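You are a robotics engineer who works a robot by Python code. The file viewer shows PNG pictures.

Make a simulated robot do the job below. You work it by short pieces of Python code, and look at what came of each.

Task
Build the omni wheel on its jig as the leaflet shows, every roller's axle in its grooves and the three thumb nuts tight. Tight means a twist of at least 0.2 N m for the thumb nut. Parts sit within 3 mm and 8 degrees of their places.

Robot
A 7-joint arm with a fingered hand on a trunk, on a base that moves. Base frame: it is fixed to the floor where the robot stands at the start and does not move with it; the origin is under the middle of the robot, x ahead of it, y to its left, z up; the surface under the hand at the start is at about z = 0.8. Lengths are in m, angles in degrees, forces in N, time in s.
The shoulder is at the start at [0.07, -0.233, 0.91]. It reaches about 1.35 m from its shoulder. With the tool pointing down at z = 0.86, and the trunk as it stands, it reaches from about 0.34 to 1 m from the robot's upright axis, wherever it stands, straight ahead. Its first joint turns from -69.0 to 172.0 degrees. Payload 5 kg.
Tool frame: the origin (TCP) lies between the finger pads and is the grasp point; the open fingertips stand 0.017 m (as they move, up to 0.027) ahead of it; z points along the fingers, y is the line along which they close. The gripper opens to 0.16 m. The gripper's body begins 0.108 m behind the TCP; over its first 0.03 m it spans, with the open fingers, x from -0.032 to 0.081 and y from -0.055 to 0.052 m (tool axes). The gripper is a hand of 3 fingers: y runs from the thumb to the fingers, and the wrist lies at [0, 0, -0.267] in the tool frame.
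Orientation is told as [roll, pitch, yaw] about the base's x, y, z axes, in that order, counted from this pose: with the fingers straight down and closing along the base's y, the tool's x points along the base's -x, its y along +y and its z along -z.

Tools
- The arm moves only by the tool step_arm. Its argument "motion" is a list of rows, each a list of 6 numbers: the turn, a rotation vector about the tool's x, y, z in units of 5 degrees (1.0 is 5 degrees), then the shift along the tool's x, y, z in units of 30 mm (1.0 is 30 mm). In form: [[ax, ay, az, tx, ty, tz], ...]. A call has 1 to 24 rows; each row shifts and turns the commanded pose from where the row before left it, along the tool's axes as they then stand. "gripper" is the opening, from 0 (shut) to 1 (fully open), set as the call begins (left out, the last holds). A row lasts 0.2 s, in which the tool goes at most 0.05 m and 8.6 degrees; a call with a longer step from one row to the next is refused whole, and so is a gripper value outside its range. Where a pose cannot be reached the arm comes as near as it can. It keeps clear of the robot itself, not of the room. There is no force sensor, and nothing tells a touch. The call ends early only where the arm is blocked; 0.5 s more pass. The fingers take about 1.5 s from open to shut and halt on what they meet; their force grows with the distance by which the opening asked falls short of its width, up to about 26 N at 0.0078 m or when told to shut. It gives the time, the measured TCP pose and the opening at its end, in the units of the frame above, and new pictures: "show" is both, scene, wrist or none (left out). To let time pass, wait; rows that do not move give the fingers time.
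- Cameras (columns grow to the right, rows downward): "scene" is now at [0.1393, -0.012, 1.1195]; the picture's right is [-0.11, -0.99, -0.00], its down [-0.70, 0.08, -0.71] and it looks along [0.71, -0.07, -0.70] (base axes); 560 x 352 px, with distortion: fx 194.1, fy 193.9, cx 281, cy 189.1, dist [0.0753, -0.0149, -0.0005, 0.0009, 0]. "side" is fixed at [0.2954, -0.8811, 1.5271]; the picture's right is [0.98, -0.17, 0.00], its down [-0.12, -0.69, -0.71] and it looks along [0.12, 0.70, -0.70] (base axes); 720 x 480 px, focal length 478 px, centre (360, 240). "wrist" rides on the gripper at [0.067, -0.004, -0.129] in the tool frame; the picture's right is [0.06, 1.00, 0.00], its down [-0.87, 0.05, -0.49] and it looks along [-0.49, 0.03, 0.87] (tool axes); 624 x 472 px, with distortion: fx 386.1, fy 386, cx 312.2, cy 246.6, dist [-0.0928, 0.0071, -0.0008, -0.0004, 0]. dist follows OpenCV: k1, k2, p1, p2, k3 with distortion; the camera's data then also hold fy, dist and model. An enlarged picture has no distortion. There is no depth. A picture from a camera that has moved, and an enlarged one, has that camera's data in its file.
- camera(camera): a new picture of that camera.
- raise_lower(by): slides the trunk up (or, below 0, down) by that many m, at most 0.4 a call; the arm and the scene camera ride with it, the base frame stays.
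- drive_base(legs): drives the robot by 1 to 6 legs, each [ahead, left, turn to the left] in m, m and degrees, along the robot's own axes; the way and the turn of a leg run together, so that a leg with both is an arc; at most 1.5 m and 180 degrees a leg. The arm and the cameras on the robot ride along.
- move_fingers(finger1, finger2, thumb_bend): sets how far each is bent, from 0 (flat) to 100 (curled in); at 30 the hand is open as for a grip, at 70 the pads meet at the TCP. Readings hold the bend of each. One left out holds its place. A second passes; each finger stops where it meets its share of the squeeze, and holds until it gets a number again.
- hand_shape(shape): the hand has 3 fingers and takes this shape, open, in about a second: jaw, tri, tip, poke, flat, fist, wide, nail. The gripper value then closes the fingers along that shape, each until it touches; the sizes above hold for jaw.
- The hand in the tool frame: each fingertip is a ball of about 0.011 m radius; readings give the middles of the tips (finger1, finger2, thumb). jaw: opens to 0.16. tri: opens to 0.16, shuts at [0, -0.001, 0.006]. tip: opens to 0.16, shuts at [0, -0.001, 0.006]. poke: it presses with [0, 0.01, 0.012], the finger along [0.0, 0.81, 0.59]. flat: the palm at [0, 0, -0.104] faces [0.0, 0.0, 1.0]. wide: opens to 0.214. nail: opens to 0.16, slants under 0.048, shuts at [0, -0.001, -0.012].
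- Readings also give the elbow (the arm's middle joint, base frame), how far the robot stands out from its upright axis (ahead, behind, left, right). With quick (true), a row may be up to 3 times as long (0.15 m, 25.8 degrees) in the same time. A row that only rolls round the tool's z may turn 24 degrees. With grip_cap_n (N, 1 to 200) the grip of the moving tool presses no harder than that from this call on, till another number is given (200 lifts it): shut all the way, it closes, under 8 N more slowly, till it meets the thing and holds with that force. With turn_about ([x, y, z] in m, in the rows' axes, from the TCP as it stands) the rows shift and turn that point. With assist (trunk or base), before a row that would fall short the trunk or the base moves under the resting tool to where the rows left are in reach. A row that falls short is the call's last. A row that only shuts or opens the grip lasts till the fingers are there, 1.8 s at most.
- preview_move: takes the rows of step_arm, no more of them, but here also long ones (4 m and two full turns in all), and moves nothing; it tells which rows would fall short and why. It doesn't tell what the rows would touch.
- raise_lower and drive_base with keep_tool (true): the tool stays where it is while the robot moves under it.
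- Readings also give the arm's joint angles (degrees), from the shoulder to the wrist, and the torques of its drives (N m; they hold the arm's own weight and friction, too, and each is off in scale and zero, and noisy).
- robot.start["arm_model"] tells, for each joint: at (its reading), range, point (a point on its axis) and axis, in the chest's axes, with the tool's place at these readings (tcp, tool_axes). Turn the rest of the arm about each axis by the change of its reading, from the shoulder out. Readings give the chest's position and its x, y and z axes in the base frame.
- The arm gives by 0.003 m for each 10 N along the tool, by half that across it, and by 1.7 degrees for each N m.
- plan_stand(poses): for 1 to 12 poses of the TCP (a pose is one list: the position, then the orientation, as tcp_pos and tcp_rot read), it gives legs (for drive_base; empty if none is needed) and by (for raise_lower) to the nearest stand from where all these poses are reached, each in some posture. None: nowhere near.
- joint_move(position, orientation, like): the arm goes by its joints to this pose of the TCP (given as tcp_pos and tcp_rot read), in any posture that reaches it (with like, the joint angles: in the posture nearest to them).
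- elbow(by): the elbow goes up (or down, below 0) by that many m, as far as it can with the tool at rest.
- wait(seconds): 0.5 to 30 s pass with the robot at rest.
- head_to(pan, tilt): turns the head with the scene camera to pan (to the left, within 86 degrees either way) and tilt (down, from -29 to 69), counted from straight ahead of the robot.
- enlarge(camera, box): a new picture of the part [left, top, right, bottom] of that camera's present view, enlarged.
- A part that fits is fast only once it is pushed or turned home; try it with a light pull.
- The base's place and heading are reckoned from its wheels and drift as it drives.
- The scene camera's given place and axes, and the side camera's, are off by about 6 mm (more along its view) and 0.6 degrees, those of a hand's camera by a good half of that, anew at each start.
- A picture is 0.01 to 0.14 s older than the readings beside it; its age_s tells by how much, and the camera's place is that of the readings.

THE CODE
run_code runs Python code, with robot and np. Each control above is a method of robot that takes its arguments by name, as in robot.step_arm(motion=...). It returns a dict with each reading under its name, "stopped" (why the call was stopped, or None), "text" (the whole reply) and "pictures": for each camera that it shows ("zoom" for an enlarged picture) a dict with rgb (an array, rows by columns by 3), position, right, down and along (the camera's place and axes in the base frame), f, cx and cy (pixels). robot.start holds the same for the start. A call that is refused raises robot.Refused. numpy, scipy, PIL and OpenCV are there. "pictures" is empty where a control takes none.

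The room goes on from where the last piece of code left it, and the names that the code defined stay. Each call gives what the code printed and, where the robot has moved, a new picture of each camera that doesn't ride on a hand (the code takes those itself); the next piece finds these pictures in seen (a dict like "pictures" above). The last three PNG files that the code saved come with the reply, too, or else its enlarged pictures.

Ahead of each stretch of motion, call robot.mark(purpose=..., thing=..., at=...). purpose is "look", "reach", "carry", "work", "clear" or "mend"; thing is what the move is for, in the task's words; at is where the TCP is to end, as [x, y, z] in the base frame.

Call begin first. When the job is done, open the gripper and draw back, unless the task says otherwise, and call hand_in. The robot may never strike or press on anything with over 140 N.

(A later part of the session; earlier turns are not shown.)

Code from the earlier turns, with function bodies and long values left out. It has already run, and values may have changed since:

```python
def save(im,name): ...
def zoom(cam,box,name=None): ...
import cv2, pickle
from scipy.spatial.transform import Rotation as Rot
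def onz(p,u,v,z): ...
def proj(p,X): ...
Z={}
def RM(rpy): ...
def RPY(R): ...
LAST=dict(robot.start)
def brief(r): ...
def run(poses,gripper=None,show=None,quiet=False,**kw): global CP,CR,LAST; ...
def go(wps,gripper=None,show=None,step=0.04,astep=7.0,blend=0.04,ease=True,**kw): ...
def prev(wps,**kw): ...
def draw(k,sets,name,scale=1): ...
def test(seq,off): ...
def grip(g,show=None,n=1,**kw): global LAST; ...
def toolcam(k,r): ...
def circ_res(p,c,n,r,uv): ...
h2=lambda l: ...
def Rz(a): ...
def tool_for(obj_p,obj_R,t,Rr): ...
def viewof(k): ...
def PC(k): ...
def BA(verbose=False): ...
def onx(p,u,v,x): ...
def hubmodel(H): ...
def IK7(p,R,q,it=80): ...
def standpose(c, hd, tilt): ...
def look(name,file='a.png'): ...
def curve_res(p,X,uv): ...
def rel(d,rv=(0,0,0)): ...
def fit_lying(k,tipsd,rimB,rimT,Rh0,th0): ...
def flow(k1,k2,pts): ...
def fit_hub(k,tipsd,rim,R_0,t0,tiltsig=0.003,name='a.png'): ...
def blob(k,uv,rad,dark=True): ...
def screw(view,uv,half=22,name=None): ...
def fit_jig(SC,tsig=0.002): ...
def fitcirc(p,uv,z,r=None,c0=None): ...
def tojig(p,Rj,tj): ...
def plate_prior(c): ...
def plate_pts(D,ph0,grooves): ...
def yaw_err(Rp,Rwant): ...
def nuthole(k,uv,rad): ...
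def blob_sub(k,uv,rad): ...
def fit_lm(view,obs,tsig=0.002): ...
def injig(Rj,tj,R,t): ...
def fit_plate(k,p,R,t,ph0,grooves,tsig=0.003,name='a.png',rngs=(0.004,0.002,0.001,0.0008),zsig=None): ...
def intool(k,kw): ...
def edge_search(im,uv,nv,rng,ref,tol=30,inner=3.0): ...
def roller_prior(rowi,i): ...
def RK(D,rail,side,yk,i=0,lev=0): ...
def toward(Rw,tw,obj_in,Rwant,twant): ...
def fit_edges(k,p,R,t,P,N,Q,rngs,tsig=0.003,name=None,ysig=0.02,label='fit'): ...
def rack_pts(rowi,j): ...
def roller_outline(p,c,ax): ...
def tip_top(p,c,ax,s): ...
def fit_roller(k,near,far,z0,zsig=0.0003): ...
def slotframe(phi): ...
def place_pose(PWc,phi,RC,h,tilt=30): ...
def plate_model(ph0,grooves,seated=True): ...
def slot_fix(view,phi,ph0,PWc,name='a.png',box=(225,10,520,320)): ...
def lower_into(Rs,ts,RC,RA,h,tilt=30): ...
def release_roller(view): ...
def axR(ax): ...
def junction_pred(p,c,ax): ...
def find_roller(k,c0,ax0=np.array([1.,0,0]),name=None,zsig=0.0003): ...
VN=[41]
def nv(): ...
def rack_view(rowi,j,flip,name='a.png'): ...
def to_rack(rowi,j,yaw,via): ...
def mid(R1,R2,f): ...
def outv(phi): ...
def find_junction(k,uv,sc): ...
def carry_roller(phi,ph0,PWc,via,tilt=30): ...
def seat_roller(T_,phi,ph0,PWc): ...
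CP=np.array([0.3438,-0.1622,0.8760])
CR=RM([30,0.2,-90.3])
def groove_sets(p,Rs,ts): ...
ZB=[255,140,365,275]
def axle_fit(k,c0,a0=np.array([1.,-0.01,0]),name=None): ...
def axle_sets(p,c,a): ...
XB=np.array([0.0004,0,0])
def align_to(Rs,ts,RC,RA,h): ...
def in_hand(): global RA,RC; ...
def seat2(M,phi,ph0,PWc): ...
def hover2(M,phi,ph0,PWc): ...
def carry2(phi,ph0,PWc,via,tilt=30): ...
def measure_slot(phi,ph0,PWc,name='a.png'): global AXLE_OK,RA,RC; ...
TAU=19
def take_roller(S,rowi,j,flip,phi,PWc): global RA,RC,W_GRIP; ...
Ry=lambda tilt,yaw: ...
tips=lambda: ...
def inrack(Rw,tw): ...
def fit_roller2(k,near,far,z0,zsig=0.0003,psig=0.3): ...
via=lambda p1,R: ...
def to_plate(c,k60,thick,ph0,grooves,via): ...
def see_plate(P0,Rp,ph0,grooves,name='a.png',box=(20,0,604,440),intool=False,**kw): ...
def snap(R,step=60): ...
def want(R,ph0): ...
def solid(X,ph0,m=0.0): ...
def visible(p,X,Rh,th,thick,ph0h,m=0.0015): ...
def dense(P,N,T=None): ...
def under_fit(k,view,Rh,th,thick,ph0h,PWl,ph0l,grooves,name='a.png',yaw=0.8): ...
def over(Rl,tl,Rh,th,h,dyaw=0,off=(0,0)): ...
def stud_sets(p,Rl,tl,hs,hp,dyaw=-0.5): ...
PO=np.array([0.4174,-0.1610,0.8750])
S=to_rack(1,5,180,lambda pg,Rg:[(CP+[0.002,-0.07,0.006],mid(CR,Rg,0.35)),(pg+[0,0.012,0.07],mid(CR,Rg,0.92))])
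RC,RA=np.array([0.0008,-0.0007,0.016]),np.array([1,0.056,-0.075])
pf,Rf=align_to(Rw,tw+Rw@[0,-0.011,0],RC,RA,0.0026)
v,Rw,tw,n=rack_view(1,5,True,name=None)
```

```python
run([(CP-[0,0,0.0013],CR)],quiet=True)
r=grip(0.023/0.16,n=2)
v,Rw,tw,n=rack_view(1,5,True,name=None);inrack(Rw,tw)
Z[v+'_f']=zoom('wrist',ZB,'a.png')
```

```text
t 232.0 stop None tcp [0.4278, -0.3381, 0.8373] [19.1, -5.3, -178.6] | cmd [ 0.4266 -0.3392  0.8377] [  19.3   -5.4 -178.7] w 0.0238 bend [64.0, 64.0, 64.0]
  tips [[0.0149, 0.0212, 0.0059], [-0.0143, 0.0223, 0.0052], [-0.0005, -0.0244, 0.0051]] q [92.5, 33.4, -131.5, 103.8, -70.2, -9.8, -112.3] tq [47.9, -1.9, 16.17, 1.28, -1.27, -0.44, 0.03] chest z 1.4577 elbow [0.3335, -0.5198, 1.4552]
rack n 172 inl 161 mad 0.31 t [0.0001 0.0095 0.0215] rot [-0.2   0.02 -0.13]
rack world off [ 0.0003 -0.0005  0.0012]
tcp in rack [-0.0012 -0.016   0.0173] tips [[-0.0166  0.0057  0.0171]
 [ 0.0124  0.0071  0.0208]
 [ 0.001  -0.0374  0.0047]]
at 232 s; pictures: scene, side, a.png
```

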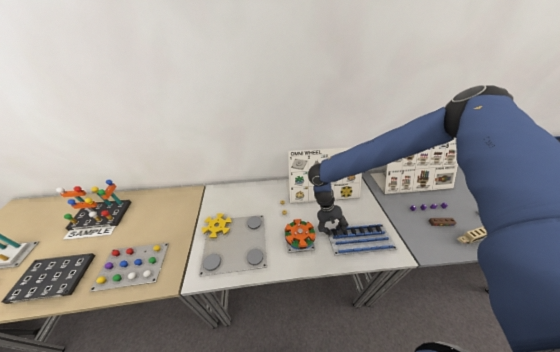

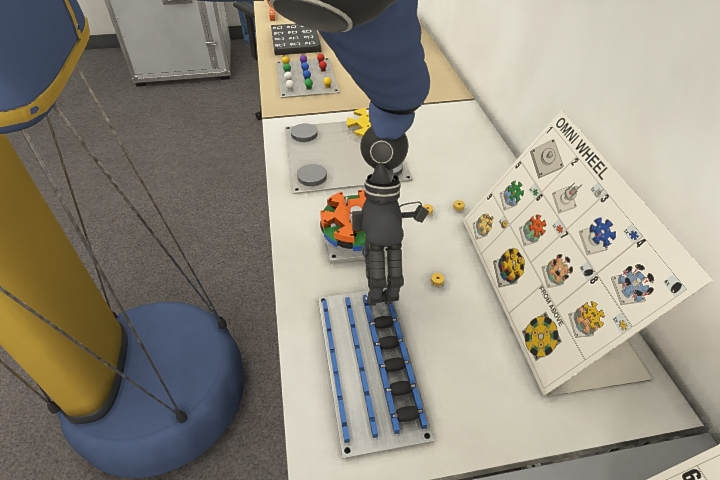

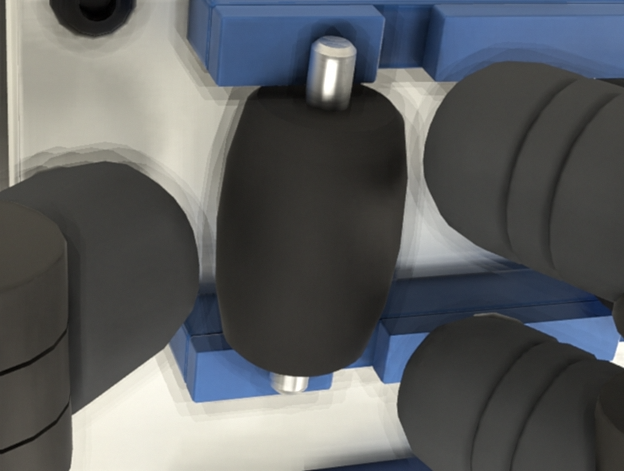

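```python
c,a=fit_roller2(v+'_f',(333,36),(289,393),0.0147)
cr=Rw.T@(c-tw);print(cr,Rw.T@a);cr[2]=0.0025
GD=np.array([0.0,0.0008,0.0110])
pg,Rg=toward(Rw,tw,cr,RM([17,0,0]).T,GD)
go([(pg,Rg)],step=0.003,astep=2.5)
v,Rw,tw,n=rack_view(1,5,True,name=None);inrack(Rw,tw);c=Rw@cr+tw;print('roller in tool',c)
assert np.abs(c-GD).max()<0.002
r=grip(0,grip_cap_n=5)
v=nv();look(v,None);Z[v+'_g']=zoom('wrist',ZB,'b.png');c1,a1=axle_fit(v+'_g',c)
robot.mark(purpose='carry',thing='roller',at=[float(x) for x in place_pose(PO,150,c,-0.0015,35)[0]])
r=go([(CP+[0,0,0.010],CR)],step=0.005)
v=nv();look(v,None);k=v+'_l';Z[k]=zoom('wrist',ZB);RC,RA=c1-XB,a1
draw(k,[axle_sets(toolcam(k,None),RC,RA)],'a.png',1.3)
```

```text
roller [0.001  0.0004 0.0147] yaw 3.6 pitch -5.39 res [ 0.  -0.  -0.   0.   0.  -0.3]
[-0.001  -0.0108  0.0034] [-1.0062  0.0071  0.0168]
t 233.3 stop None tcp [0.4273, -0.3383, 0.8327] [17.3, 0.1, -179.5] | cmd [ 0.4265 -0.3404  0.8332] [  17.5   -0.1 -179.9] w 0.0238 bend [64.0, 64.0, 64.0]
  tips [[0.0149, 0.0212, 0.0059], [-0.0143, 0.0223, 0.0052], [-0.0005, -0.0244, 0.0051]] q [90.5, 37.1, -128.3, 106.6, -69.5, -16.9, -110.5] tq [45.42, -1.32, 16.36, 1.46, -1.05, -0.6, 0.1] chest z 1.4581 elbow [0.3118, -0.5489, 1.4368]
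rack n 159 inl 149 mad 0.35 t [-0.0014  0.0107  0.0161] rot [-0.21 -0.04 -0.17]
rack world off [-0.0003  0.0006  0.0018]
tcp in rack [-0.0013 -0.015   0.0122] tips [[-0.0163  0.0069  0.0129]
 [ 0.0129  0.0079  0.0138]
 [-0.0007 -0.0368  0.0002]]
roller in tool [-0.0003  0.0011  0.0105]
t 234.3 stop None tcp [0.4272, -0.3404, 0.8339] [17.3, 0.1, -179.5] | cmd [ 0.4265 -0.3404  0.8332] [  17.5   -0.1 -179.9] w 0.0155 bend [67.0, 67.0, 66.0]
  tips [[0.0151, 0.0164, 0.0056], [-0.0155, 0.0172, 0.0059], [0.0001, -0.0197, 0.0053]] q [90.5, 37.2, -128.4, 106.6, -69.5, -16.9, -110.6] tq [45.99, -0.24, 17.31, 1.85, -0.89, -0.6, 0.05] chest z 1.4581 elbow [0.3137, -0.5498, 1.4396]
axle [-0.0005  0.0005  0.0105] yaw 0.31 q 6.9 4.5
t 235.3 stop None tcp [0.4273, -0.3394, 0.8432] [17.3, 0.1, -179.5] | cmd [ 0.4265 -0.3404  0.8432] [  17.5   -0.1 -179.9] w 0.0154 bend [67.0, 67.0, 66.0]
  tips [[0.0151, 0.0164, 0.0056], [-0.0155, 0.0172, 0.0059], [0.0001, -0.0197, 0.0053]] q [91.2, 37.5, -128.1, 107.4, -70.2, -16.5, -110.3] tq [45.52, -0.85, 17.9, 2.17, -1.23, -0.62, -0.05] chest z 1.4582 elbow [0.3124, -0.5516, 1.4489]
at 235 s; pictures: scene, side, b.png, a.png
```

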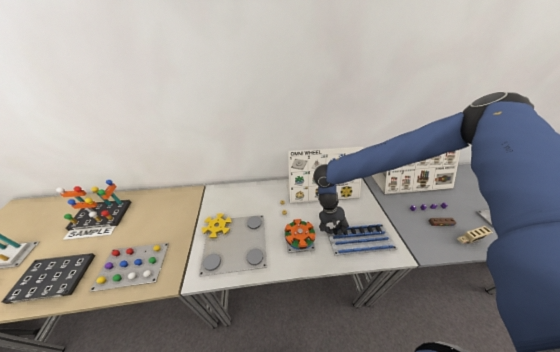

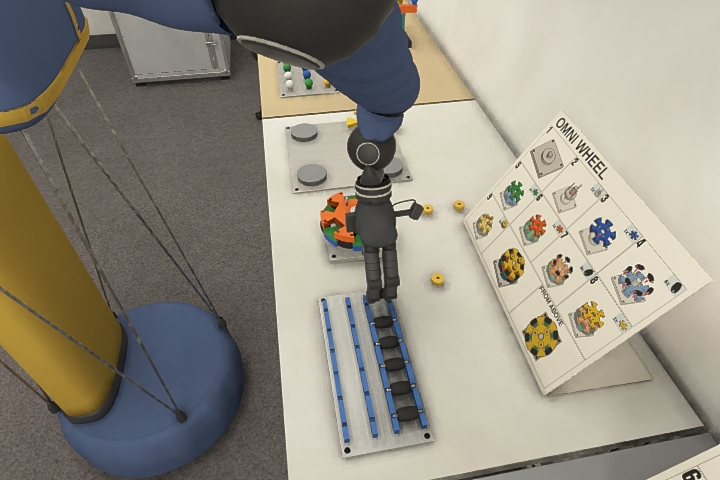

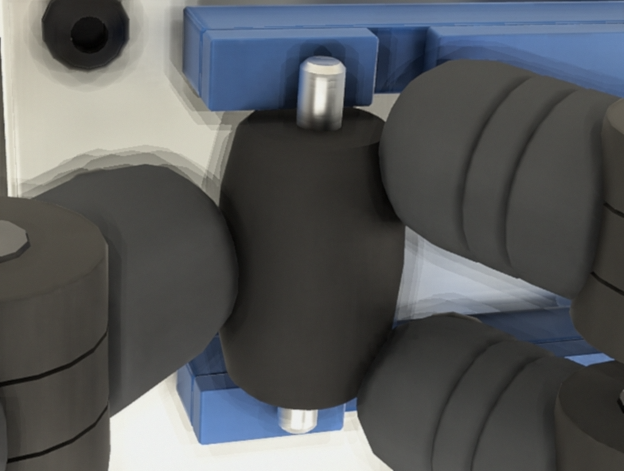

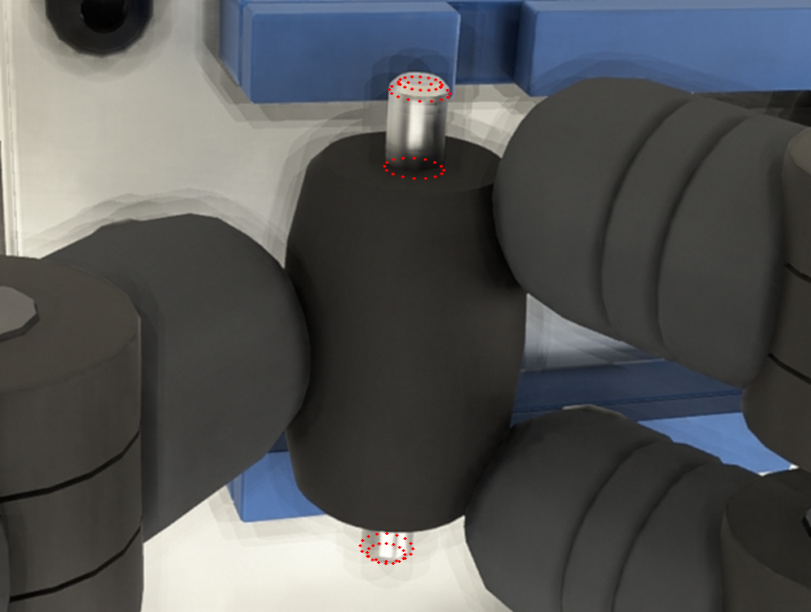

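```python
c,a=fit_roller2(k,(322,56),(298,433),0.0105);RC=c.copy();RA=np.array([1,a[1],0])
via=lambda p1,R:[(CP+[-0.005,0.008,0.075],mid(CR,R,0.1)),(np.array([0.375,-0.215,0.94]),mid(CR,R,0.6)),(p1+[0.002,-0.008,0.035],mid(CR,R,0.96))]
p1,R1_=place_pose(PO,150,RC,0.016,36);print(p1)
print(test([(q,R) for q,R in via(p1,R1_)]+[(p1,R1_),(p1-[0,0,0.018],R1_),(p1+[0,0,0.03],R1_)],np.zeros(3)))
r=prev(via(p1,R1_)+[(p1,R1_)],step=0.035,astep=8,blend=0.04);assert 'every row' in r['text']
M=carry2(150,30,PO,via,36)
```

```text
roller [-0.0007  0.0005  0.0105] yaw 0.27 pitch 0.8 res [-0.  0.  0. -0. -0.  0.]
[ 0.3565 -0.1255  0.8992]
every row is in reach
11 every row is in reach
fingertips at the last pose, as now bent (base frame): [[0.379, -0.121, 0.905], [0.364, -0.147, 0.905], [0.345, -0.119, 0.884]]
t 238.1 stop None tcp [0.3577, -0.1278, 0.9001] [36.0, 0.3, -119.4] | cmd [ 0.3565 -0.1255  0.8992] [  36.     0.  -119.7] w 0.0154 bend [67.0, 67.0, 66.0]
  tips [[0.0151, 0.0164, 0.0056], [-0.0155, 0.0172, 0.0059], [-0.0002, -0.0192, 0.0042]] q [98.6, -3.4, -144.7, 127.0, -75.0, -38.4, -105.7] tq [44.66, 0.54, 11.5, 4.62, -2.0, -0.64, -0.04] chest z 1.4609 elbow [0.4051, -0.1786, 1.5146]
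plate n 120 inl 115 mad 0.21 t [-0.0013  0.042   0.0613] rot [-0.15  0.11  0.16]
plate world [ 0.4169 -0.1614  0.8748]
axle [-0.0003  0.0004  0.0105] yaw 0.23 q 7.6 5.9
roller in slot [-0.0004  0.0004  0.0166] axis [-1.      0.0026  0.0098] plate tilt 0.19
plate n 119 inl 113 mad 0.23 t [-0.0014  0.05    0.0533] rot [-0.13  0.07  0.09]
plate world [ 0.4174 -0.1622  0.8751]
axle [ 0.0014 -0.0017  0.0105] yaw 0.17 q 3.4 4.7
   axle fit not taken
roller in slot [-0.0005 -0.0014  0.0054] axis [-1.     -0.0003  0.0011] plate tilt 0.15
at 239 s; pictures: scene, side, b.png
```

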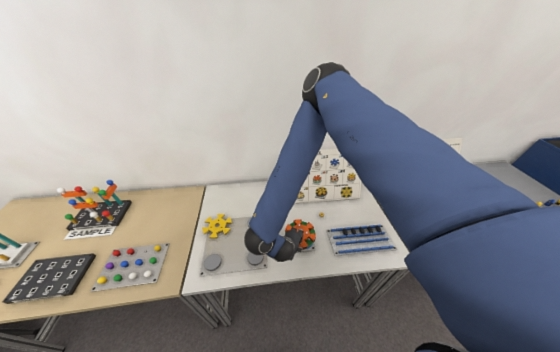

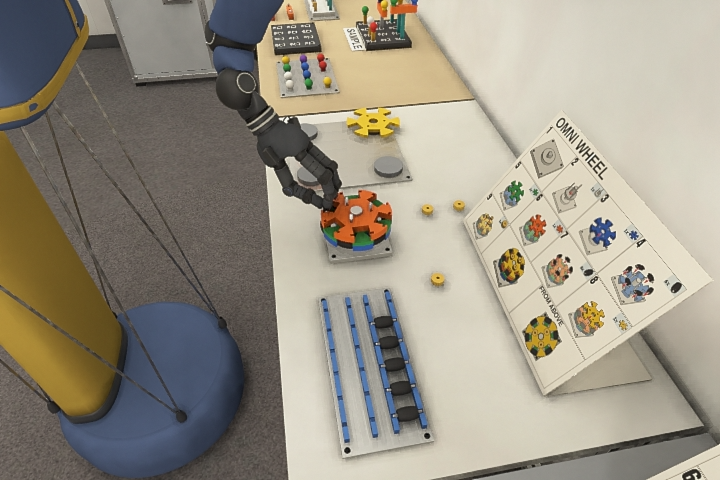

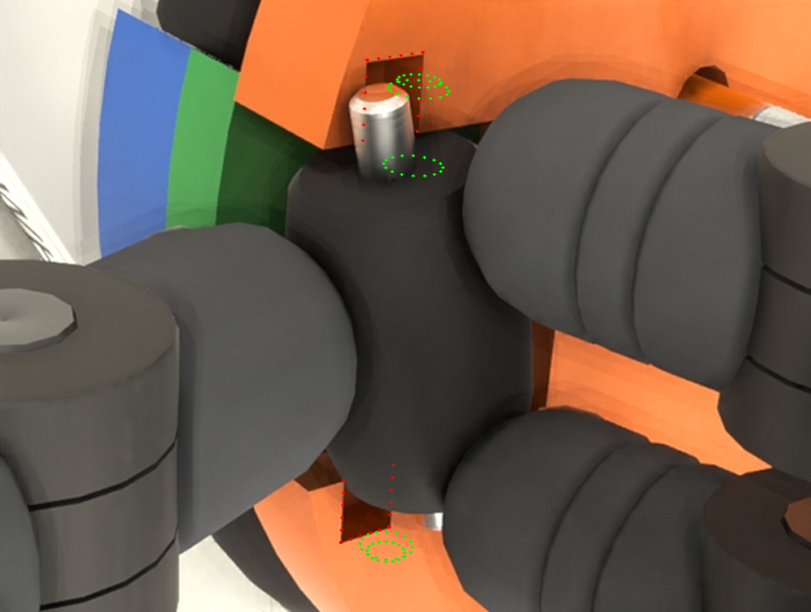

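```python
brief(LAST);v='w%d'%VN[0]
Z['side_r8']=zoom('side',[300,175,360,235],'a.png')
Z[v+'_far']=zoom('wrist',[270,215,350,295],'b.png')
save(Z['w%d_z'%(VN[0]-1)]['rgb'],'c.png')
r=robot.camera(camera='wrist');print(r['text'][:1500])
```

```text
t 239.4 stop None tcp [0.3564, -0.1248, 0.8883] [36.1, -0.2, -119.4] | cmd [ 0.3559 -0.1257  0.8868] [  36.    -0.6 -119.6] w 0.0135 bend [68.0, 68.0, 67.0]
  tips [[0.0152, 0.0147, 0.0049], [-0.0148, 0.0153, 0.0064], [0.0005, -0.0154, 0.0029]] q [97.4, -3.8, -145.2, 125.9, -75.1, -38.5, -105.9] tq [44.5, -0.42, 11.15, 4.74, -1.48, -0.62, -0.12] chest z 1.4611 elbow [0.4041, -0.176, 1.504]
taken
at 239 s; pictures: a.png, b.png, c.png
```

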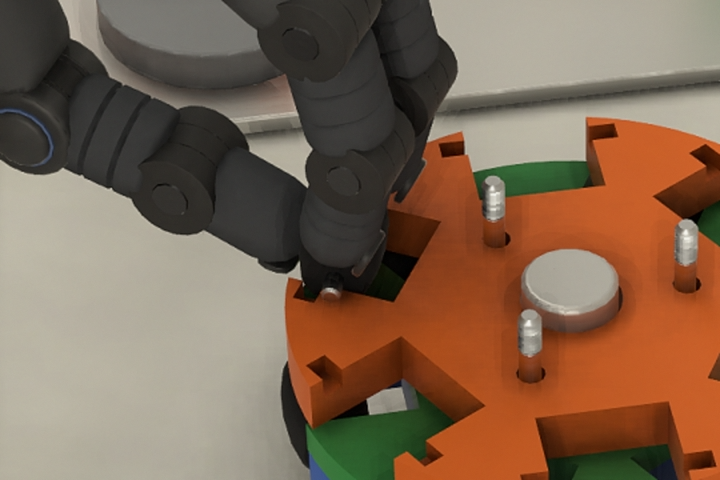

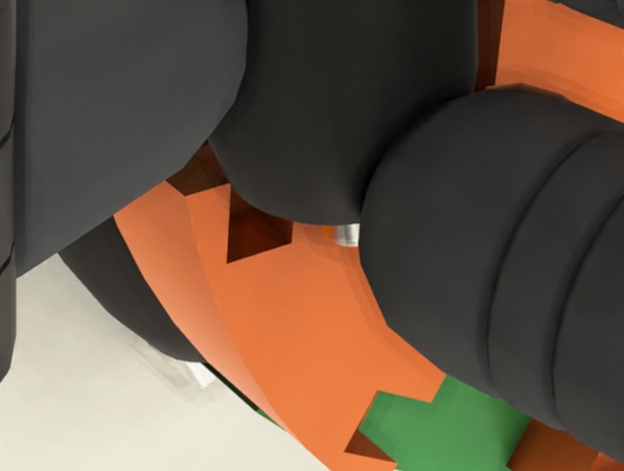

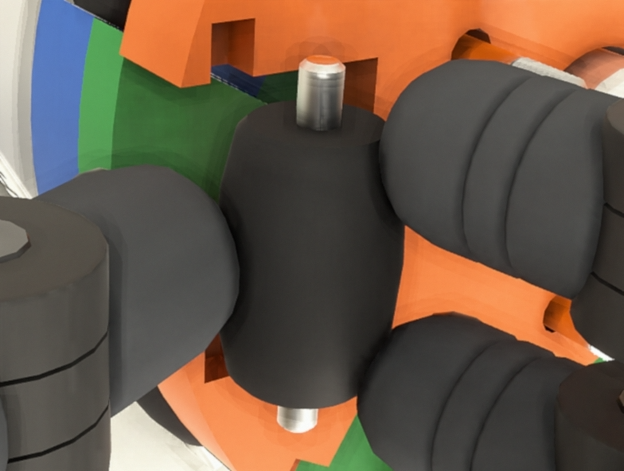

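```python
Rs,ts=M[0],M[1]
for z0 in (0.0095,0.011,0.0125,0.014):
    c,a=fit_roller2(v+'_z',(291,64),(343,407),z0);an=a/np.linalg.norm(a)
    cs,as_=Rs.T@(c-ts),Rs.T@an;print('   slot frame',cs,as_,'near',cs+as_*0.0229,'far',cs-as_*0.0229)
# side camera, tied to the orange plate itself
ps_=PC('side_r8');Z['side_r8b']=zoom('side',[310,175,400,265])
pj=PC('side_r8b');Ro,to,n=fit_edges('side_r8b',pj,Rz(0.6),PO+[0.0014,0.0018,0.0003],*plate_model(30,True),(0.003,0.0015,0.0008),name='a.png',ysig=0.01,label='side')
Rs2,o2=slotframe(150);pq=tojig(ps_,Ro@Rs2,to+Ro@o2)
for z in (0.0025,0.004,0.0055,0.007): print(z,onz(pq,330,293,z))
```

```text
roller [0.0005 0.0016 0.0095] yaw -12.13 pitch -11.74 res [-0.  -0.   0.   0.   0.  -0.7]
   slot frame [-0.0017 -0.001   0.0069] [-0.9583 -0.2832  0.0379] near [-0.0236 -0.0075  0.0078] far [0.0202 0.0055 0.006 ]
roller [-0.0001  0.0016  0.011 ] yaw -12.19 pitch -10.66 res [-0.  -0.   0.   0.   0.  -0.6]
   slot frame [-0.0011 -0.0001  0.0057] [-0.9614 -0.2742  0.0227] near [-0.0231 -0.0064  0.0062] far [0.0209 0.0062 0.0052]
roller [-0.0007  0.0017  0.0125] yaw -12.25 pitch -9.55 res [-0.  -0.   0.   0.   0.  -0.6]
   slot frame [-0.0005  0.0008  0.0045] [-0.9642 -0.2649  0.0071] near [-0.0225 -0.0053  0.0047] far [0.0216 0.0069 0.0043]
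roller [-0.0013  0.0017  0.014 ] yaw -12.32 pitch -8.42 res [-0.  -0.   0.   0.   0.  -0.5]
   slot frame [0.0002 0.0017 0.0033] [-0.9668 -0.2552 -0.009 ] near [-0.022  -0.0041  0.0031] far [0.0223 0.0076 0.0035]
side n 194 inl 193 mad 0.15 t [ 0.4195 -0.1612  0.8764] rot [0.   0.09 0.05]
0.0025 [0.0216 0.0067 0.0025]
0.004 [0.0232 0.0074 0.004 ]
0.0055 [0.0247 0.0081 0.0055]
0.007 [0.0263 0.0088 0.007 ]
at 239 s; pictures: a.png
```

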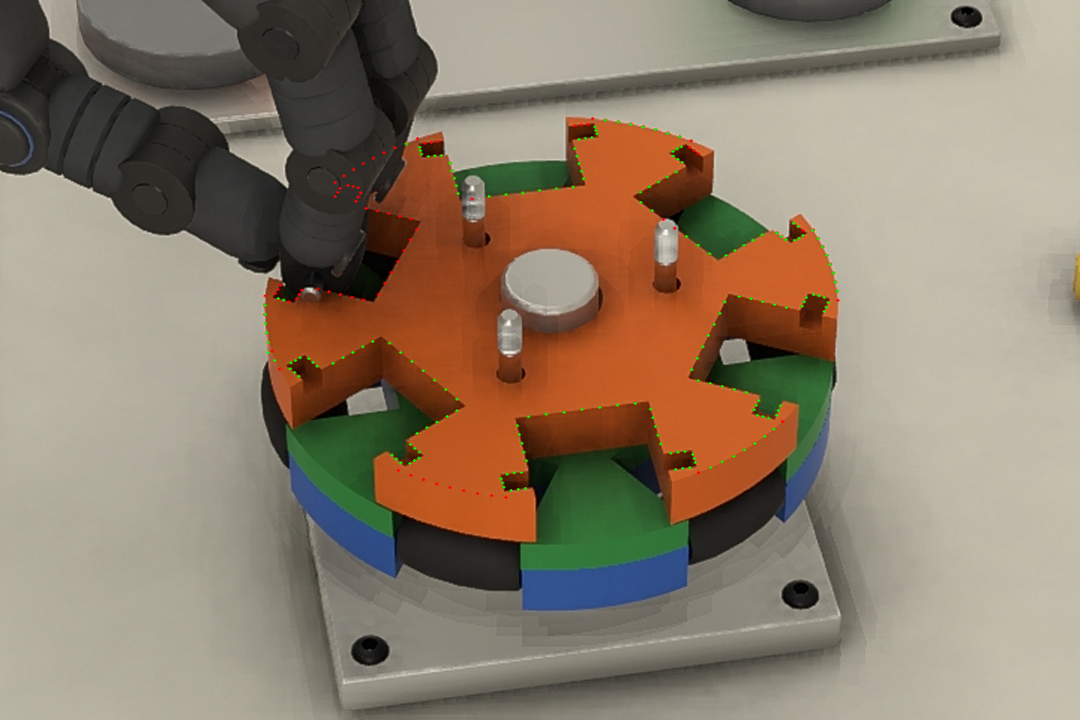

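```python
c,a=fit_roller2(v+'_z',(291,64),(343,407),0.0138);RC,RA=c,a/np.linalg.norm(a)
def align2(Rs,ts,RC,RA,h):
    a=RA/np.linalg.norm(RA);b=-Rs[:,0];w=np.cross(a,b);s=np.linalg.norm(w);dR=Rot.from_rotvec(w/s*np.arcsin(s)).as_matrix()
    return CP+CR@(ts+Rs@[0,0,h]-dR@RC),CR@dR
pf,Rf=align2(Rs,ts,RC,RA,0.0034);print(pf-CP,RPY(Rf))
robot.mark(purpose='mend',thing='roller',at=[float(x) for x in pf-[0,0,0.005]])
cw=CP+CR@RC;cw2=pf+Rf@RC;ps=[]
for f in (0.12,0.32,0.55,0.78,0.93,1): R=mid(CR,Rf,f);ps.append((cw+(cw2-cw)*f-R@RC,R))
run(ps)
v=nv();look(v,None);k=v+'_z';Z[k]=zoom('wrist',ZB)
Rs,ts,n=slot_fix(v,150,30,PO,name=None,box=(225,10,560,340));print('roller in slot',Rs.T@(RC-ts),Rs.T@RA)
p=toolcam(k,None);draw(k,[groove_sets(p,Rs,ts),axle_sets(p,RC,RA)],'b.png',1.3)
Z['side_r9']=zoom('side',[300,175,360,235],'a.png')
```

```text
roller [-0.0013  0.0017  0.0138] yaw -12.31 pitch -8.57 res [-0.  -0.   0.   0.   0.  -0.5]
[ 0.0004  0.0026 -0.0001] [  36.0778   -0.1837 -134.4181]
t 240.8 stop None tcp [0.3558, -0.1233, 0.8878] [35.8, -0.2, -133.9] | cmd [ 0.3563 -0.1231  0.8867] [  36.1   -0.2 -134.4] w 0.0082 bend [70.0, 70.0, 68.0]
  tips [[0.0153, 0.0115, 0.0048], [-0.0149, 0.0119, 0.005], [0.0001, -0.0122, 0.0027]] q [96.8, -4.2, -142.0, 121.8, -77.6, -27.7, -96.8] tq [43.8, 1.42, 11.87, 4.65, -1.88, -0.46, 0.0] chest z 1.461 elbow [0.4071, -0.1708, 1.4979]
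plate n 108 inl 108 mad 0.17 t [0.0152 0.0513 0.0525] rot [-0.2   0.07 -0.28]
plate world [ 0.4176 -0.163   0.8749]
roller in slot [ 0.0009 -0.0011  0.0023] [-0.9999 -0.0137 -0.0046]
at 241 s; pictures: scene, side, b.png, a.png
```

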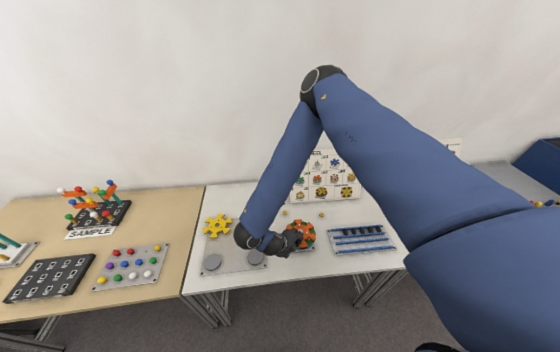

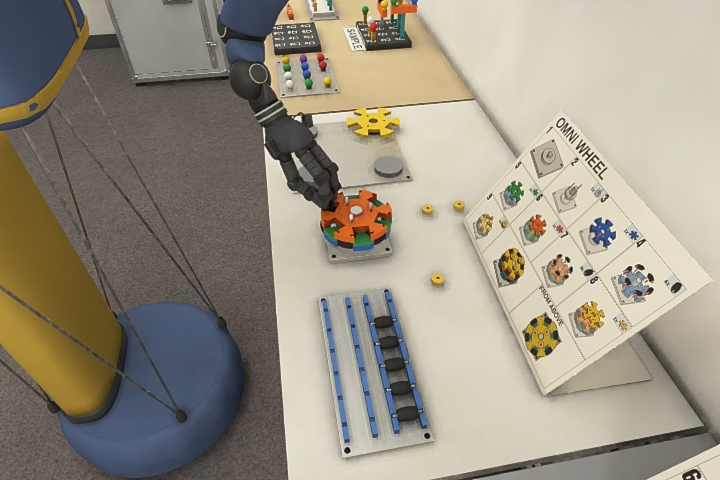

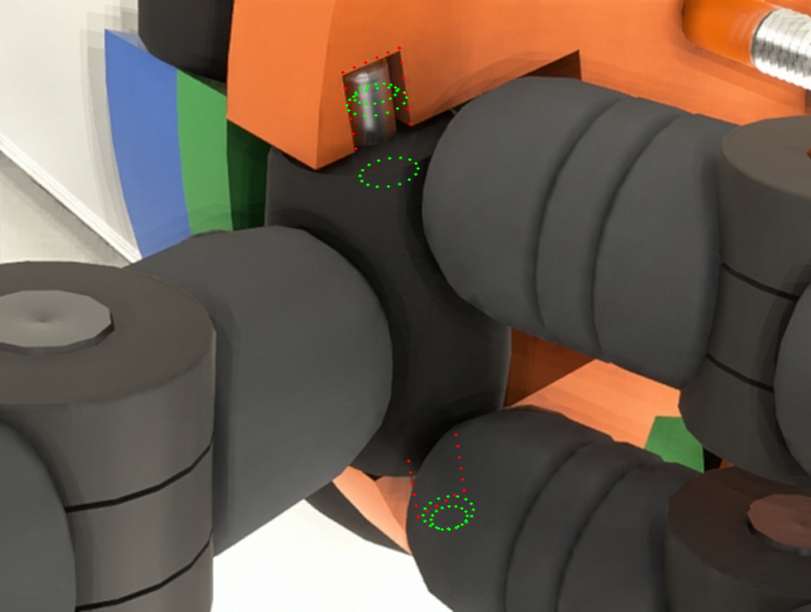

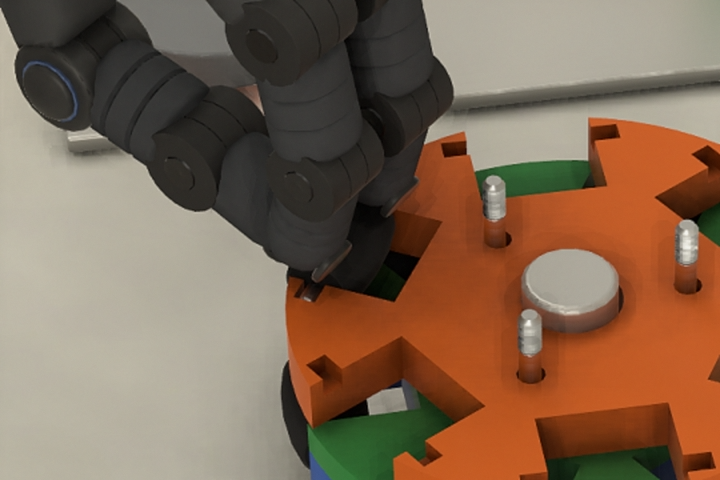

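```python
release_roller(nv())
Z['side_r10']=zoom('side',[310,175,400,265],'a.png')
```

```text
t 243.1 stop None tcp [0.3516, -0.1207, 0.9172] [35.9, 0.0, -134.3] | cmd [ 0.3527 -0.1196  0.9167] [  36.1   -0.2 -134.4] w 0.0239 bend [64.0, 64.0, 64.0]
  tips [[0.0146, 0.0221, 0.0057], [-0.0148, 0.0216, 0.0057], [-0.0003, -0.0234, 0.0038]] q [102.1, -6.8, -142.8, 124.9, -74.4, -24.1, -94.7] tq [44.9, 1.79, 11.16, 4.06, -2.07, -0.55, 0.0] chest z 1.4571 elbow [0.3962, -0.1445, 1.5473]
at 243 s; pictures: scene, side, c.png, a.png
```

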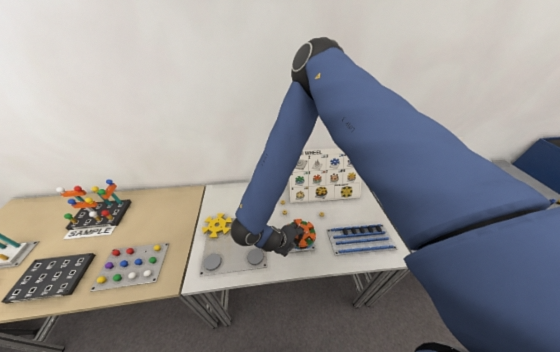

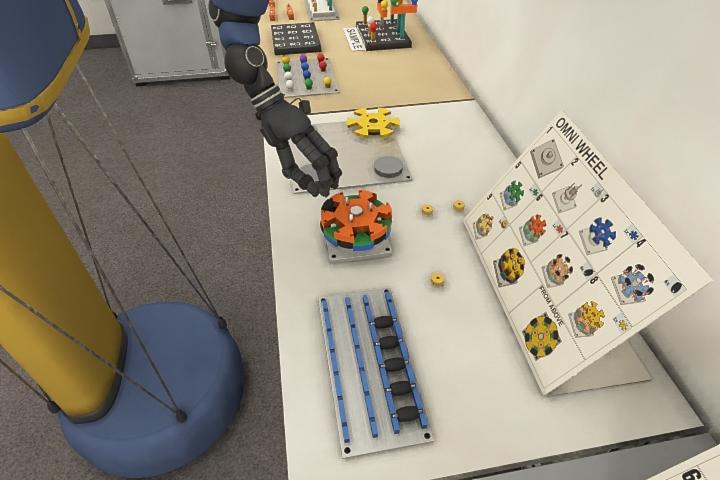

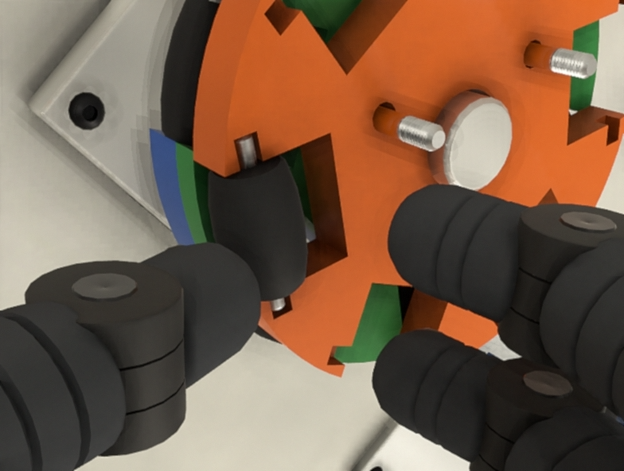

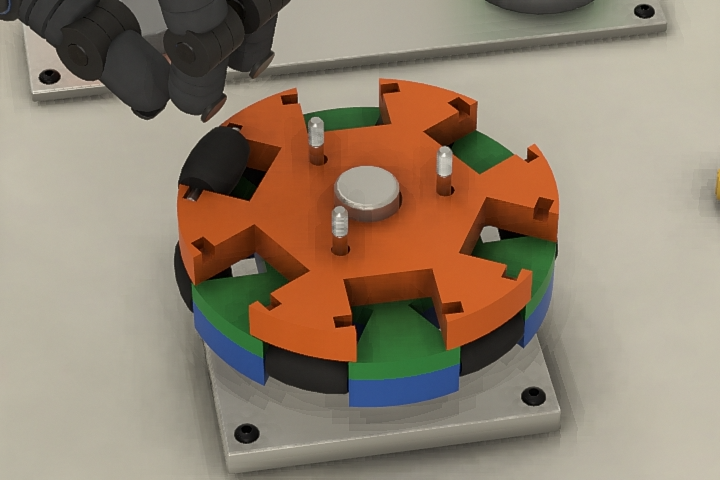

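```python
GR_t=np.array([0.0003,0.0008,0.0139]);PO=np.array([0.4175,-0.1618,0.8750])
def take2(S,rowi,j,flip,phi,PWc,cap=6):
    global RC,RA
    Rw,tw,cr,n=S;assert n>80 and abs(cr[0])<0.003 and abs(cr[1])<0.002
    pg,Rg=toward(Rw,tw,np.array([cr[0],cr[1],-0.001]),RM([TAU,0,0]).T,GR_t)
    go([(pg+[0,0,0.012],Rg),(pg,Rg)],step=0.012,blend=0.004,quiet=True)
    for it in range(2):
        v,Rw,tw,n=rack_view(rowi,j,flip,name=None);c=Rw@[cr[0],cr[1],-0.001]+tw;d=Rw.T@(c-GR_t);print('left to go',d,'roller',c)
        if n>50 and (d[2]<-0.0008 or abs(d[0])>0.0009 or abs(d[1])>0.0015) and it<1: go([(CP+CR@(Rw@[d[0],d[1],min(d[2]+0.0002,0)]),CR)],quiet=True)
        else: break
    r=grip(0,grip_cap_n=cap,n=2)
    v,Rw,tw,n=rack_view(rowi,j,flip,name=None);c=Rw@[cr[0],cr[1],-0.001]+tw;inrack(Rw,tw)
    Z[v+'_g']=zoom('wrist',ZB,'b.png');c1,a1=axle_fit(v+'_g',c);RC,RA=c1-XB,a1
    robot.mark(purpose='carry',thing='roller',at=[float(x) for x in place_pose(PWc,phi,c,-0.0015,31)[0]])
    run([(CP+[0,0,h],CR) for h in (0.0006,0.0013,0.0022,0.0036,0.006,0.009)])
    k=v+'_l';Z[k]=zoom('wrist',ZB)
    draw(k,[axle_sets(toolcam(k,None),RC,RA)],'a.png',1.3)
    A,B=[cv2.resize(Z[q]['rgb'],None,fx=3,fy=3,interpolation=cv2.INTER_CUBIC) for q in (v+'_g',k)]
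    u,w=(proj(toolcam(k,None),RC+RA*0.0175)[0]*3).astype(int);m=cv2.matchTemplate(B[w-90:w+120,u-160:u+160],A[w-30:w+60,u-100:u+100],cv2.TM_CCOEFF_NORMED)
    print('near axle moved by px',(np.array(cv2.minMaxLoc(m)[3])-60)/3,round(m.max(),2))
S=to_rack(1,4,180,lambda pg,Rg:[(CP+[0.008,-0.07,0.022],mid(CR,Rg,0.25)),(np.array([0.405,-0.30,0.93]),mid(CR,Rg,0.7)),(pg+[-0.002,0.01,0.06],mid(CR,Rg,0.95))])
```

```text
t 245.4 stop None tcp [0.4278, -0.3916, 0.8589] [18.9, 0.0, -179.1] | cmd [ 0.4263 -0.3916  0.8586] [  19.     0.  -179.6] w 0.0275 bend [63.0, 63.0, 63.0]
  tips [[0.0154, 0.024, 0.0064], [-0.0152, 0.0239, 0.0076], [0.0007, -0.0254, 0.0045]] q [97.8, 38.2, -137.1, 108.4, -65.3, -14.3, -112.6] tq [47.83, -1.09, 13.97, 1.49, -1.26, -0.44, -0.13] chest z 1.4576 elbow [0.3039, -0.5589, 1.4909]
rack n 306 inl 297 mad 0.32 t [-0.0019 -0.0064  0.0375] rot [-0.17 -0.22 -0.2 ]
rack world off [-0.0003 -0.0001  0.0013]
roller [-0.0014 -0.0068  0.0385] yaw 0.34 pitch 0.4 q 37 J [290.2 161.5] n 11 res 0.5
roller in rack [-0.0005 -0.0001 -0.001 ]
at 245 s; pictures: scene, side, a.png, b.png
```

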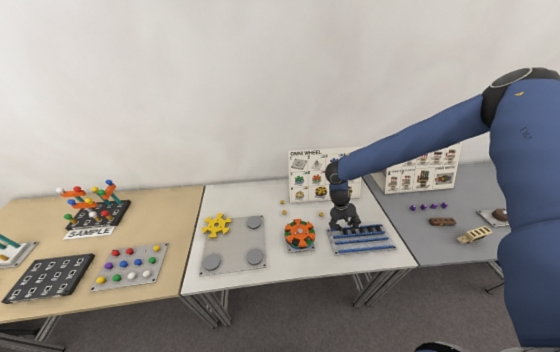

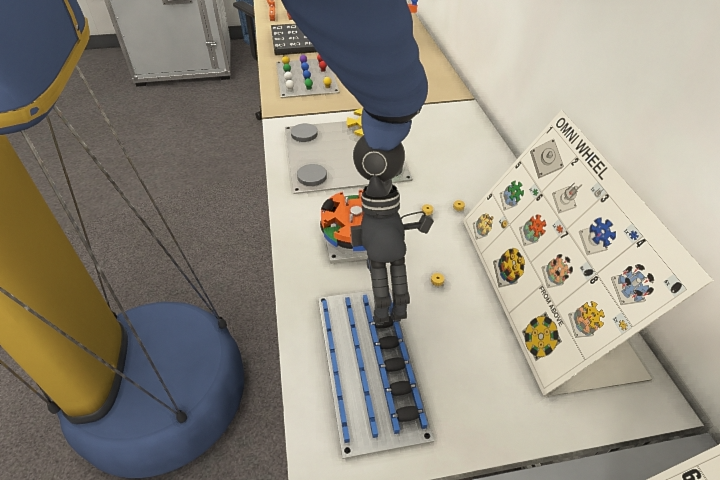

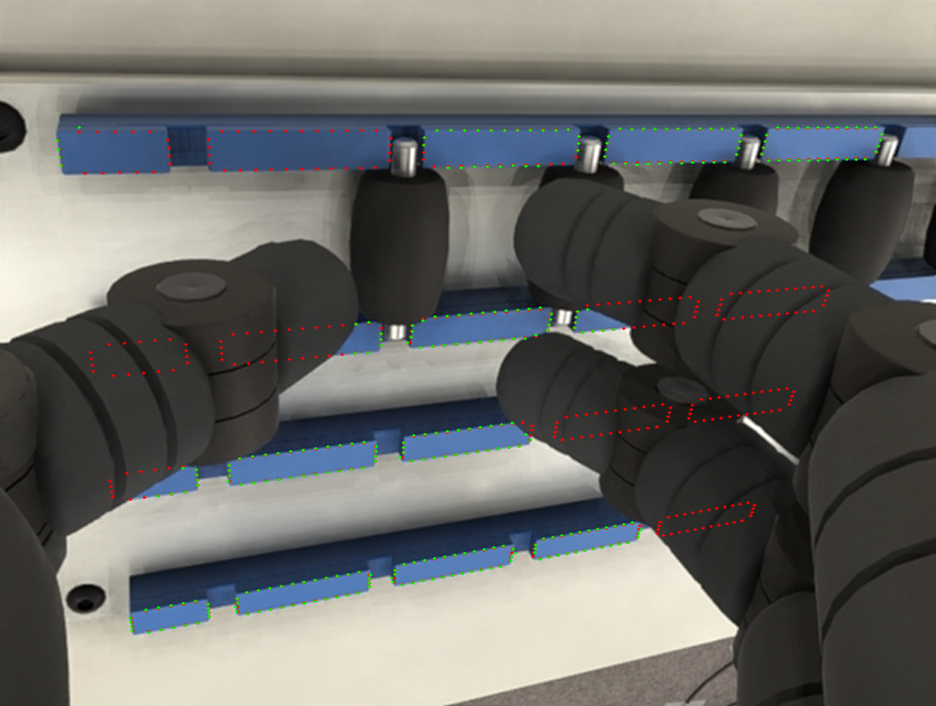

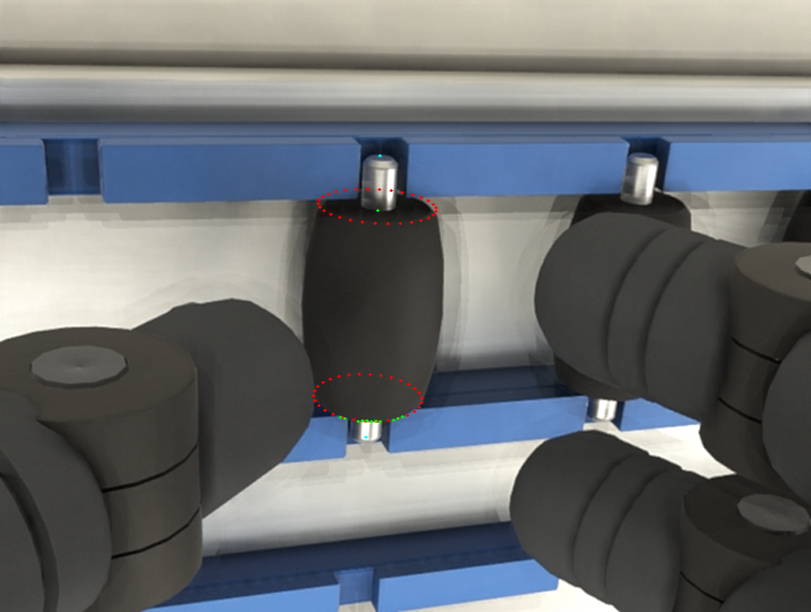

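```python
GR_t=np.array([-0.0002,0.0008,0.0139])
take2(S,1,4,True,90,PO)
```

```text
rack n 244 inl 237 mad 0.39 t [0.0005 0.0018 0.0128] rot [-0.1  -0.06 -0.25]
rack world off [-0.0004 -0.0007  0.0013]
left to go [-0.0011  0.0005  0.0004] roller [0.0009 0.0014 0.0137]
rack n 243 inl 237 mad 0.38 t [-0.0006  0.0008  0.0133] rot [-0.04 -0.14 -0.21]
rack world off [-0.0008 -0.      0.0006]
left to go [-0.0001 -0.0003 -0.0004] roller [-0.0001  0.0004  0.0142]
t 248.6 stop None tcp [0.4294, -0.392, 0.8331] [18.9, 0.3, 180.0] | cmd [ 0.4262 -0.3928  0.8328] [ 19.3   0.2 179.6] w 0.0086 bend [67.0, 67.0, 68.0]
  tips [[0.0145, 0.016, 0.0065], [-0.0151, 0.0156, 0.0067], [-0.0002, -0.0167, 0.0044]] q [90.9, 40.9, -129.5, 106.0, -69.5, -18.3, -114.0] tq [43.72, -1.05, 15.83, 2.59, -0.94, -0.47, -0.02] chest z 1.4594 elbow [0.2907, -0.5826, 1.4455]
rack n 218 inl 211 mad 0.38 t [-0.0007  0.0007  0.0138] rot [-0.04 -0.12 -0.22]
rack world off [-0.0008 -0.      0.0005]
tcp in rack [-0.0006 -0.0052  0.0128] tips [[-0.0151  0.0121  0.0119]
 [ 0.0145  0.0117  0.0114]
 [-0.0005 -0.0195  0.0032]]
axle [-0.0001  0.0012  0.0147] yaw -0.11 q 8.1 5.6
t 250.1 stop None tcp [0.4284, -0.3921, 0.8419] [18.9, 0.4, 180.0] | cmd [ 0.4262 -0.3928  0.8418] [ 19.3   0.2 179.6] w 0.0085 bend [68.0, 67.0, 68.0]
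  tips [[0.0153, 0.0149, 0.0057], [-0.0151, 0.0156, 0.0067], [-0.0002, -0.0167, 0.0044]] q [91.6, 41.2, -129.3, 106.7, -70.0, -18.1, -113.8] tq [44.25, -1.74, 17.03, 2.15, -1.25, -0.57, -0.14] chest z 1.4594 elbow [0.2922, -0.5802, 1.4503]
near axle moved by px [-0.6667  2.3333] 0.81
at 250 s; pictures: scene, side, b.png, a.png
```

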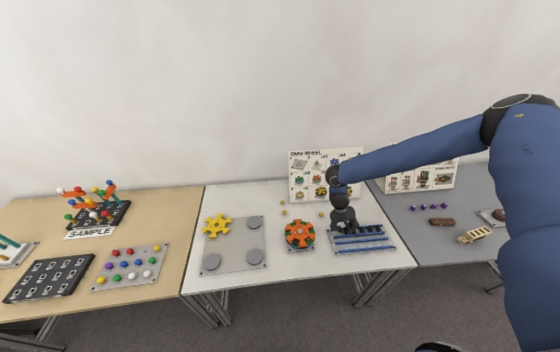

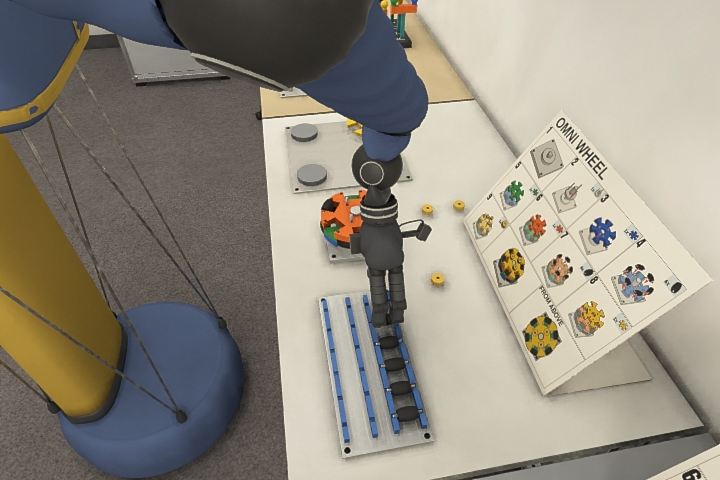

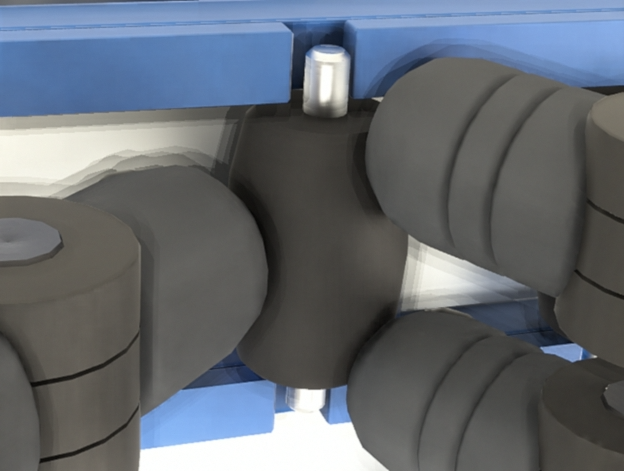

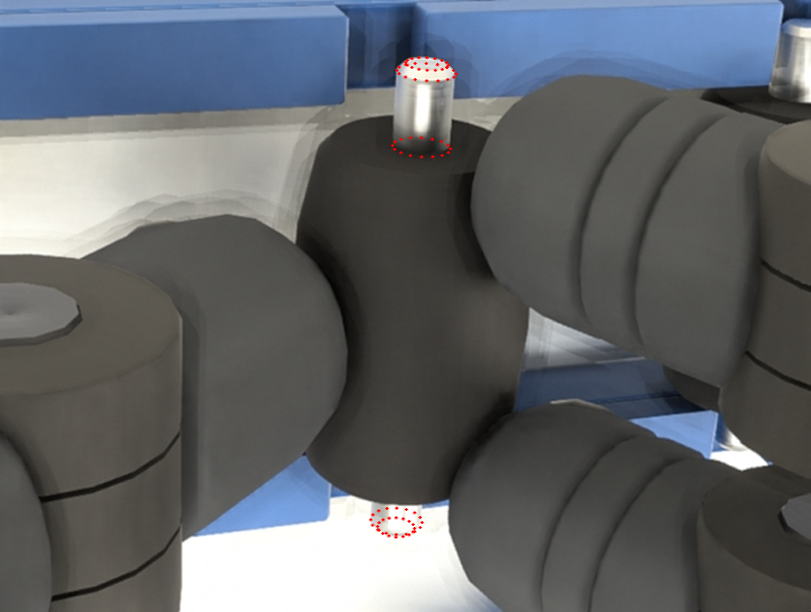

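```python
GD=np.array([0.0003,0.0008,0.0112])
def tipfit(k,c,a):
    """pose of the roller from its near tip and the barrel's far outline, depth as given"""
    c1,a1=axle_fit(k,c+XB,a);return c1-XB,a1
def deepen(rowi,j,flip,phi,PWc,lift=0):
    global RC,RA
    v,Rw,tw,n=rack_view(rowi,j,flip,name=None);assert n>80
    pf,Rf=align_to(Rw,tw+Rw@[0,-0.0105,0],RC,RA,0.0020)
    top=pf[2]+0.0035;w=[(np.r_[CP[:2],top],CR)] if CP[2]<top-0.001 else []
    go(w+[(np.r_[pf[:2],top],Rf),(pf,Rf)],step=0.004,astep=2,blend=0.001,quiet=True)
    v,Rw,tw,n=rack_view(rowi,j,flip,name=None);h=Rw.T@(RC-tw);print('roller over the rails',h)
    assert LAST['grip_width']>0.005 and h[2]<0.0042 and h[1]<-0.007
    grip(0.022/0.16,n=1)
    v,Rw,tw,n=rack_view(rowi,j,flip,name=None);Z[v+'_f']=zoom('wrist',ZB,'c.png')
    c,a=tipfit(v+'_f',Rw@[h[0],h[1],0.0025]+tw,RA);cr=Rw.T@(c-tw);print('roller on the rails',cr,Rw.T@a)
    assert abs(cr[1]-h[1])<0.002 and abs(cr[0])<0.002 and abs(a[1])<0.06
    cr[2]=0.0025
    pg,Rg=toward(Rw,tw,cr,RM([17,0,0]).T,GD)
    go([(pg,Rg)],step=0.003,astep=2.5,quiet=True)
    r=grip(0,grip_cap_n=5)
    v,Rw,tw,n=rack_view(rowi,j,flip,name=None);c=Rw@cr+tw;print('roller in tool',c)
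    Z[v+'_g']=zoom('wrist',ZB);RC,RA=tipfit(v+'_g',c,np.array([1.,0,0]))
    draw(v+'_g',[axle_sets(toolcam(v+'_g',None),RC,RA)],'a.png',1.3)
    robot.mark(purpose='carry',thing='roller',at=[float(x) for x in place_pose(PWc,phi,RC,-0.0015,35)[0]])
deepen(1,4,True,90,PO)
```

```text
rack n 225 inl 219 mad 0.36 t [-0.0009 -0.0022  0.0217] rot [-0.06 -0.06 -0.26]
rack world off [-0.0007 -0.0005  0.0004]
rack n 213 inl 209 mad 0.34 t [-0.0002  0.0095  0.0207] rot [-0.06 -0.08 -0.29]
rack world off [ 0.0004 -0.0001 -0.0004]
roller over the rails [ 0.0003 -0.0098  0.0029]
t 252.5 stop None tcp [0.4269, -0.382, 0.8359] [19.4, -0.2, 180.0] | cmd [ 0.426  -0.3814  0.8361] [ 19.3  -0.2 179.6] w 0.0219 bend [64.0, 65.0, 65.0]
  tips [[0.0154, 0.0214, 0.006], [-0.0146, 0.0206, 0.0061], [-0.0002, -0.0226, 0.005]] q [90.8, 39.7, -129.0, 105.9, -70.6, -17.6, -112.9] tq [46.22, -0.88, 15.72, 1.17, -1.14, -0.76, 0.03] chest z 1.4593 elbow [0.3009, -0.5717, 1.4423]
rack n 234 inl 229 mad 0.36 t [-0.0003  0.01    0.0193] rot [-0.02 -0.04 -0.29]
rack world off [-0.0007 -0.0001  0.0009]
axle [-0.0002  0.0024  0.0137] yaw -0.24 q 6.7 4.8
roller on the rails [ 0.0003 -0.009   0.0028] [-1.     -0.0014 -0.0055]
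t 254.3 stop None tcp [0.4265, -0.3831, 0.8339] [17.0, 0.3, -180.0] | cmd [ 0.425  -0.3842  0.834 ] [ 17.1   0.1 179.7] w 0.0138 bend [66.0, 66.0, 67.0]
  tips [[0.0152, 0.018, 0.0066], [-0.0153, 0.0172, 0.0055], [0.0002, -0.0182, 0.0053]] q [90.8, 41.7, -128.7, 106.5, -68.4, -17.9, -114.8] tq [44.74, -0.55, 16.24, 2.42, -0.82, -0.81, -0.29] chest z 1.4593 elbow [0.2863, -0.589, 1.443]
rack n 215 inl 211 mad 0.35 t [0.0002 0.0088 0.0162] rot [-0.07  0.01 -0.26]
rack world off [-0.0006  0.0003  0.0019]
roller in tool [-0.0001  0.001   0.0112]
axle [0.0001 0.0017 0.0112] yaw -0.21 q 7.1 5.0
at 254 s; pictures: scene, side, c.png, a.png
```

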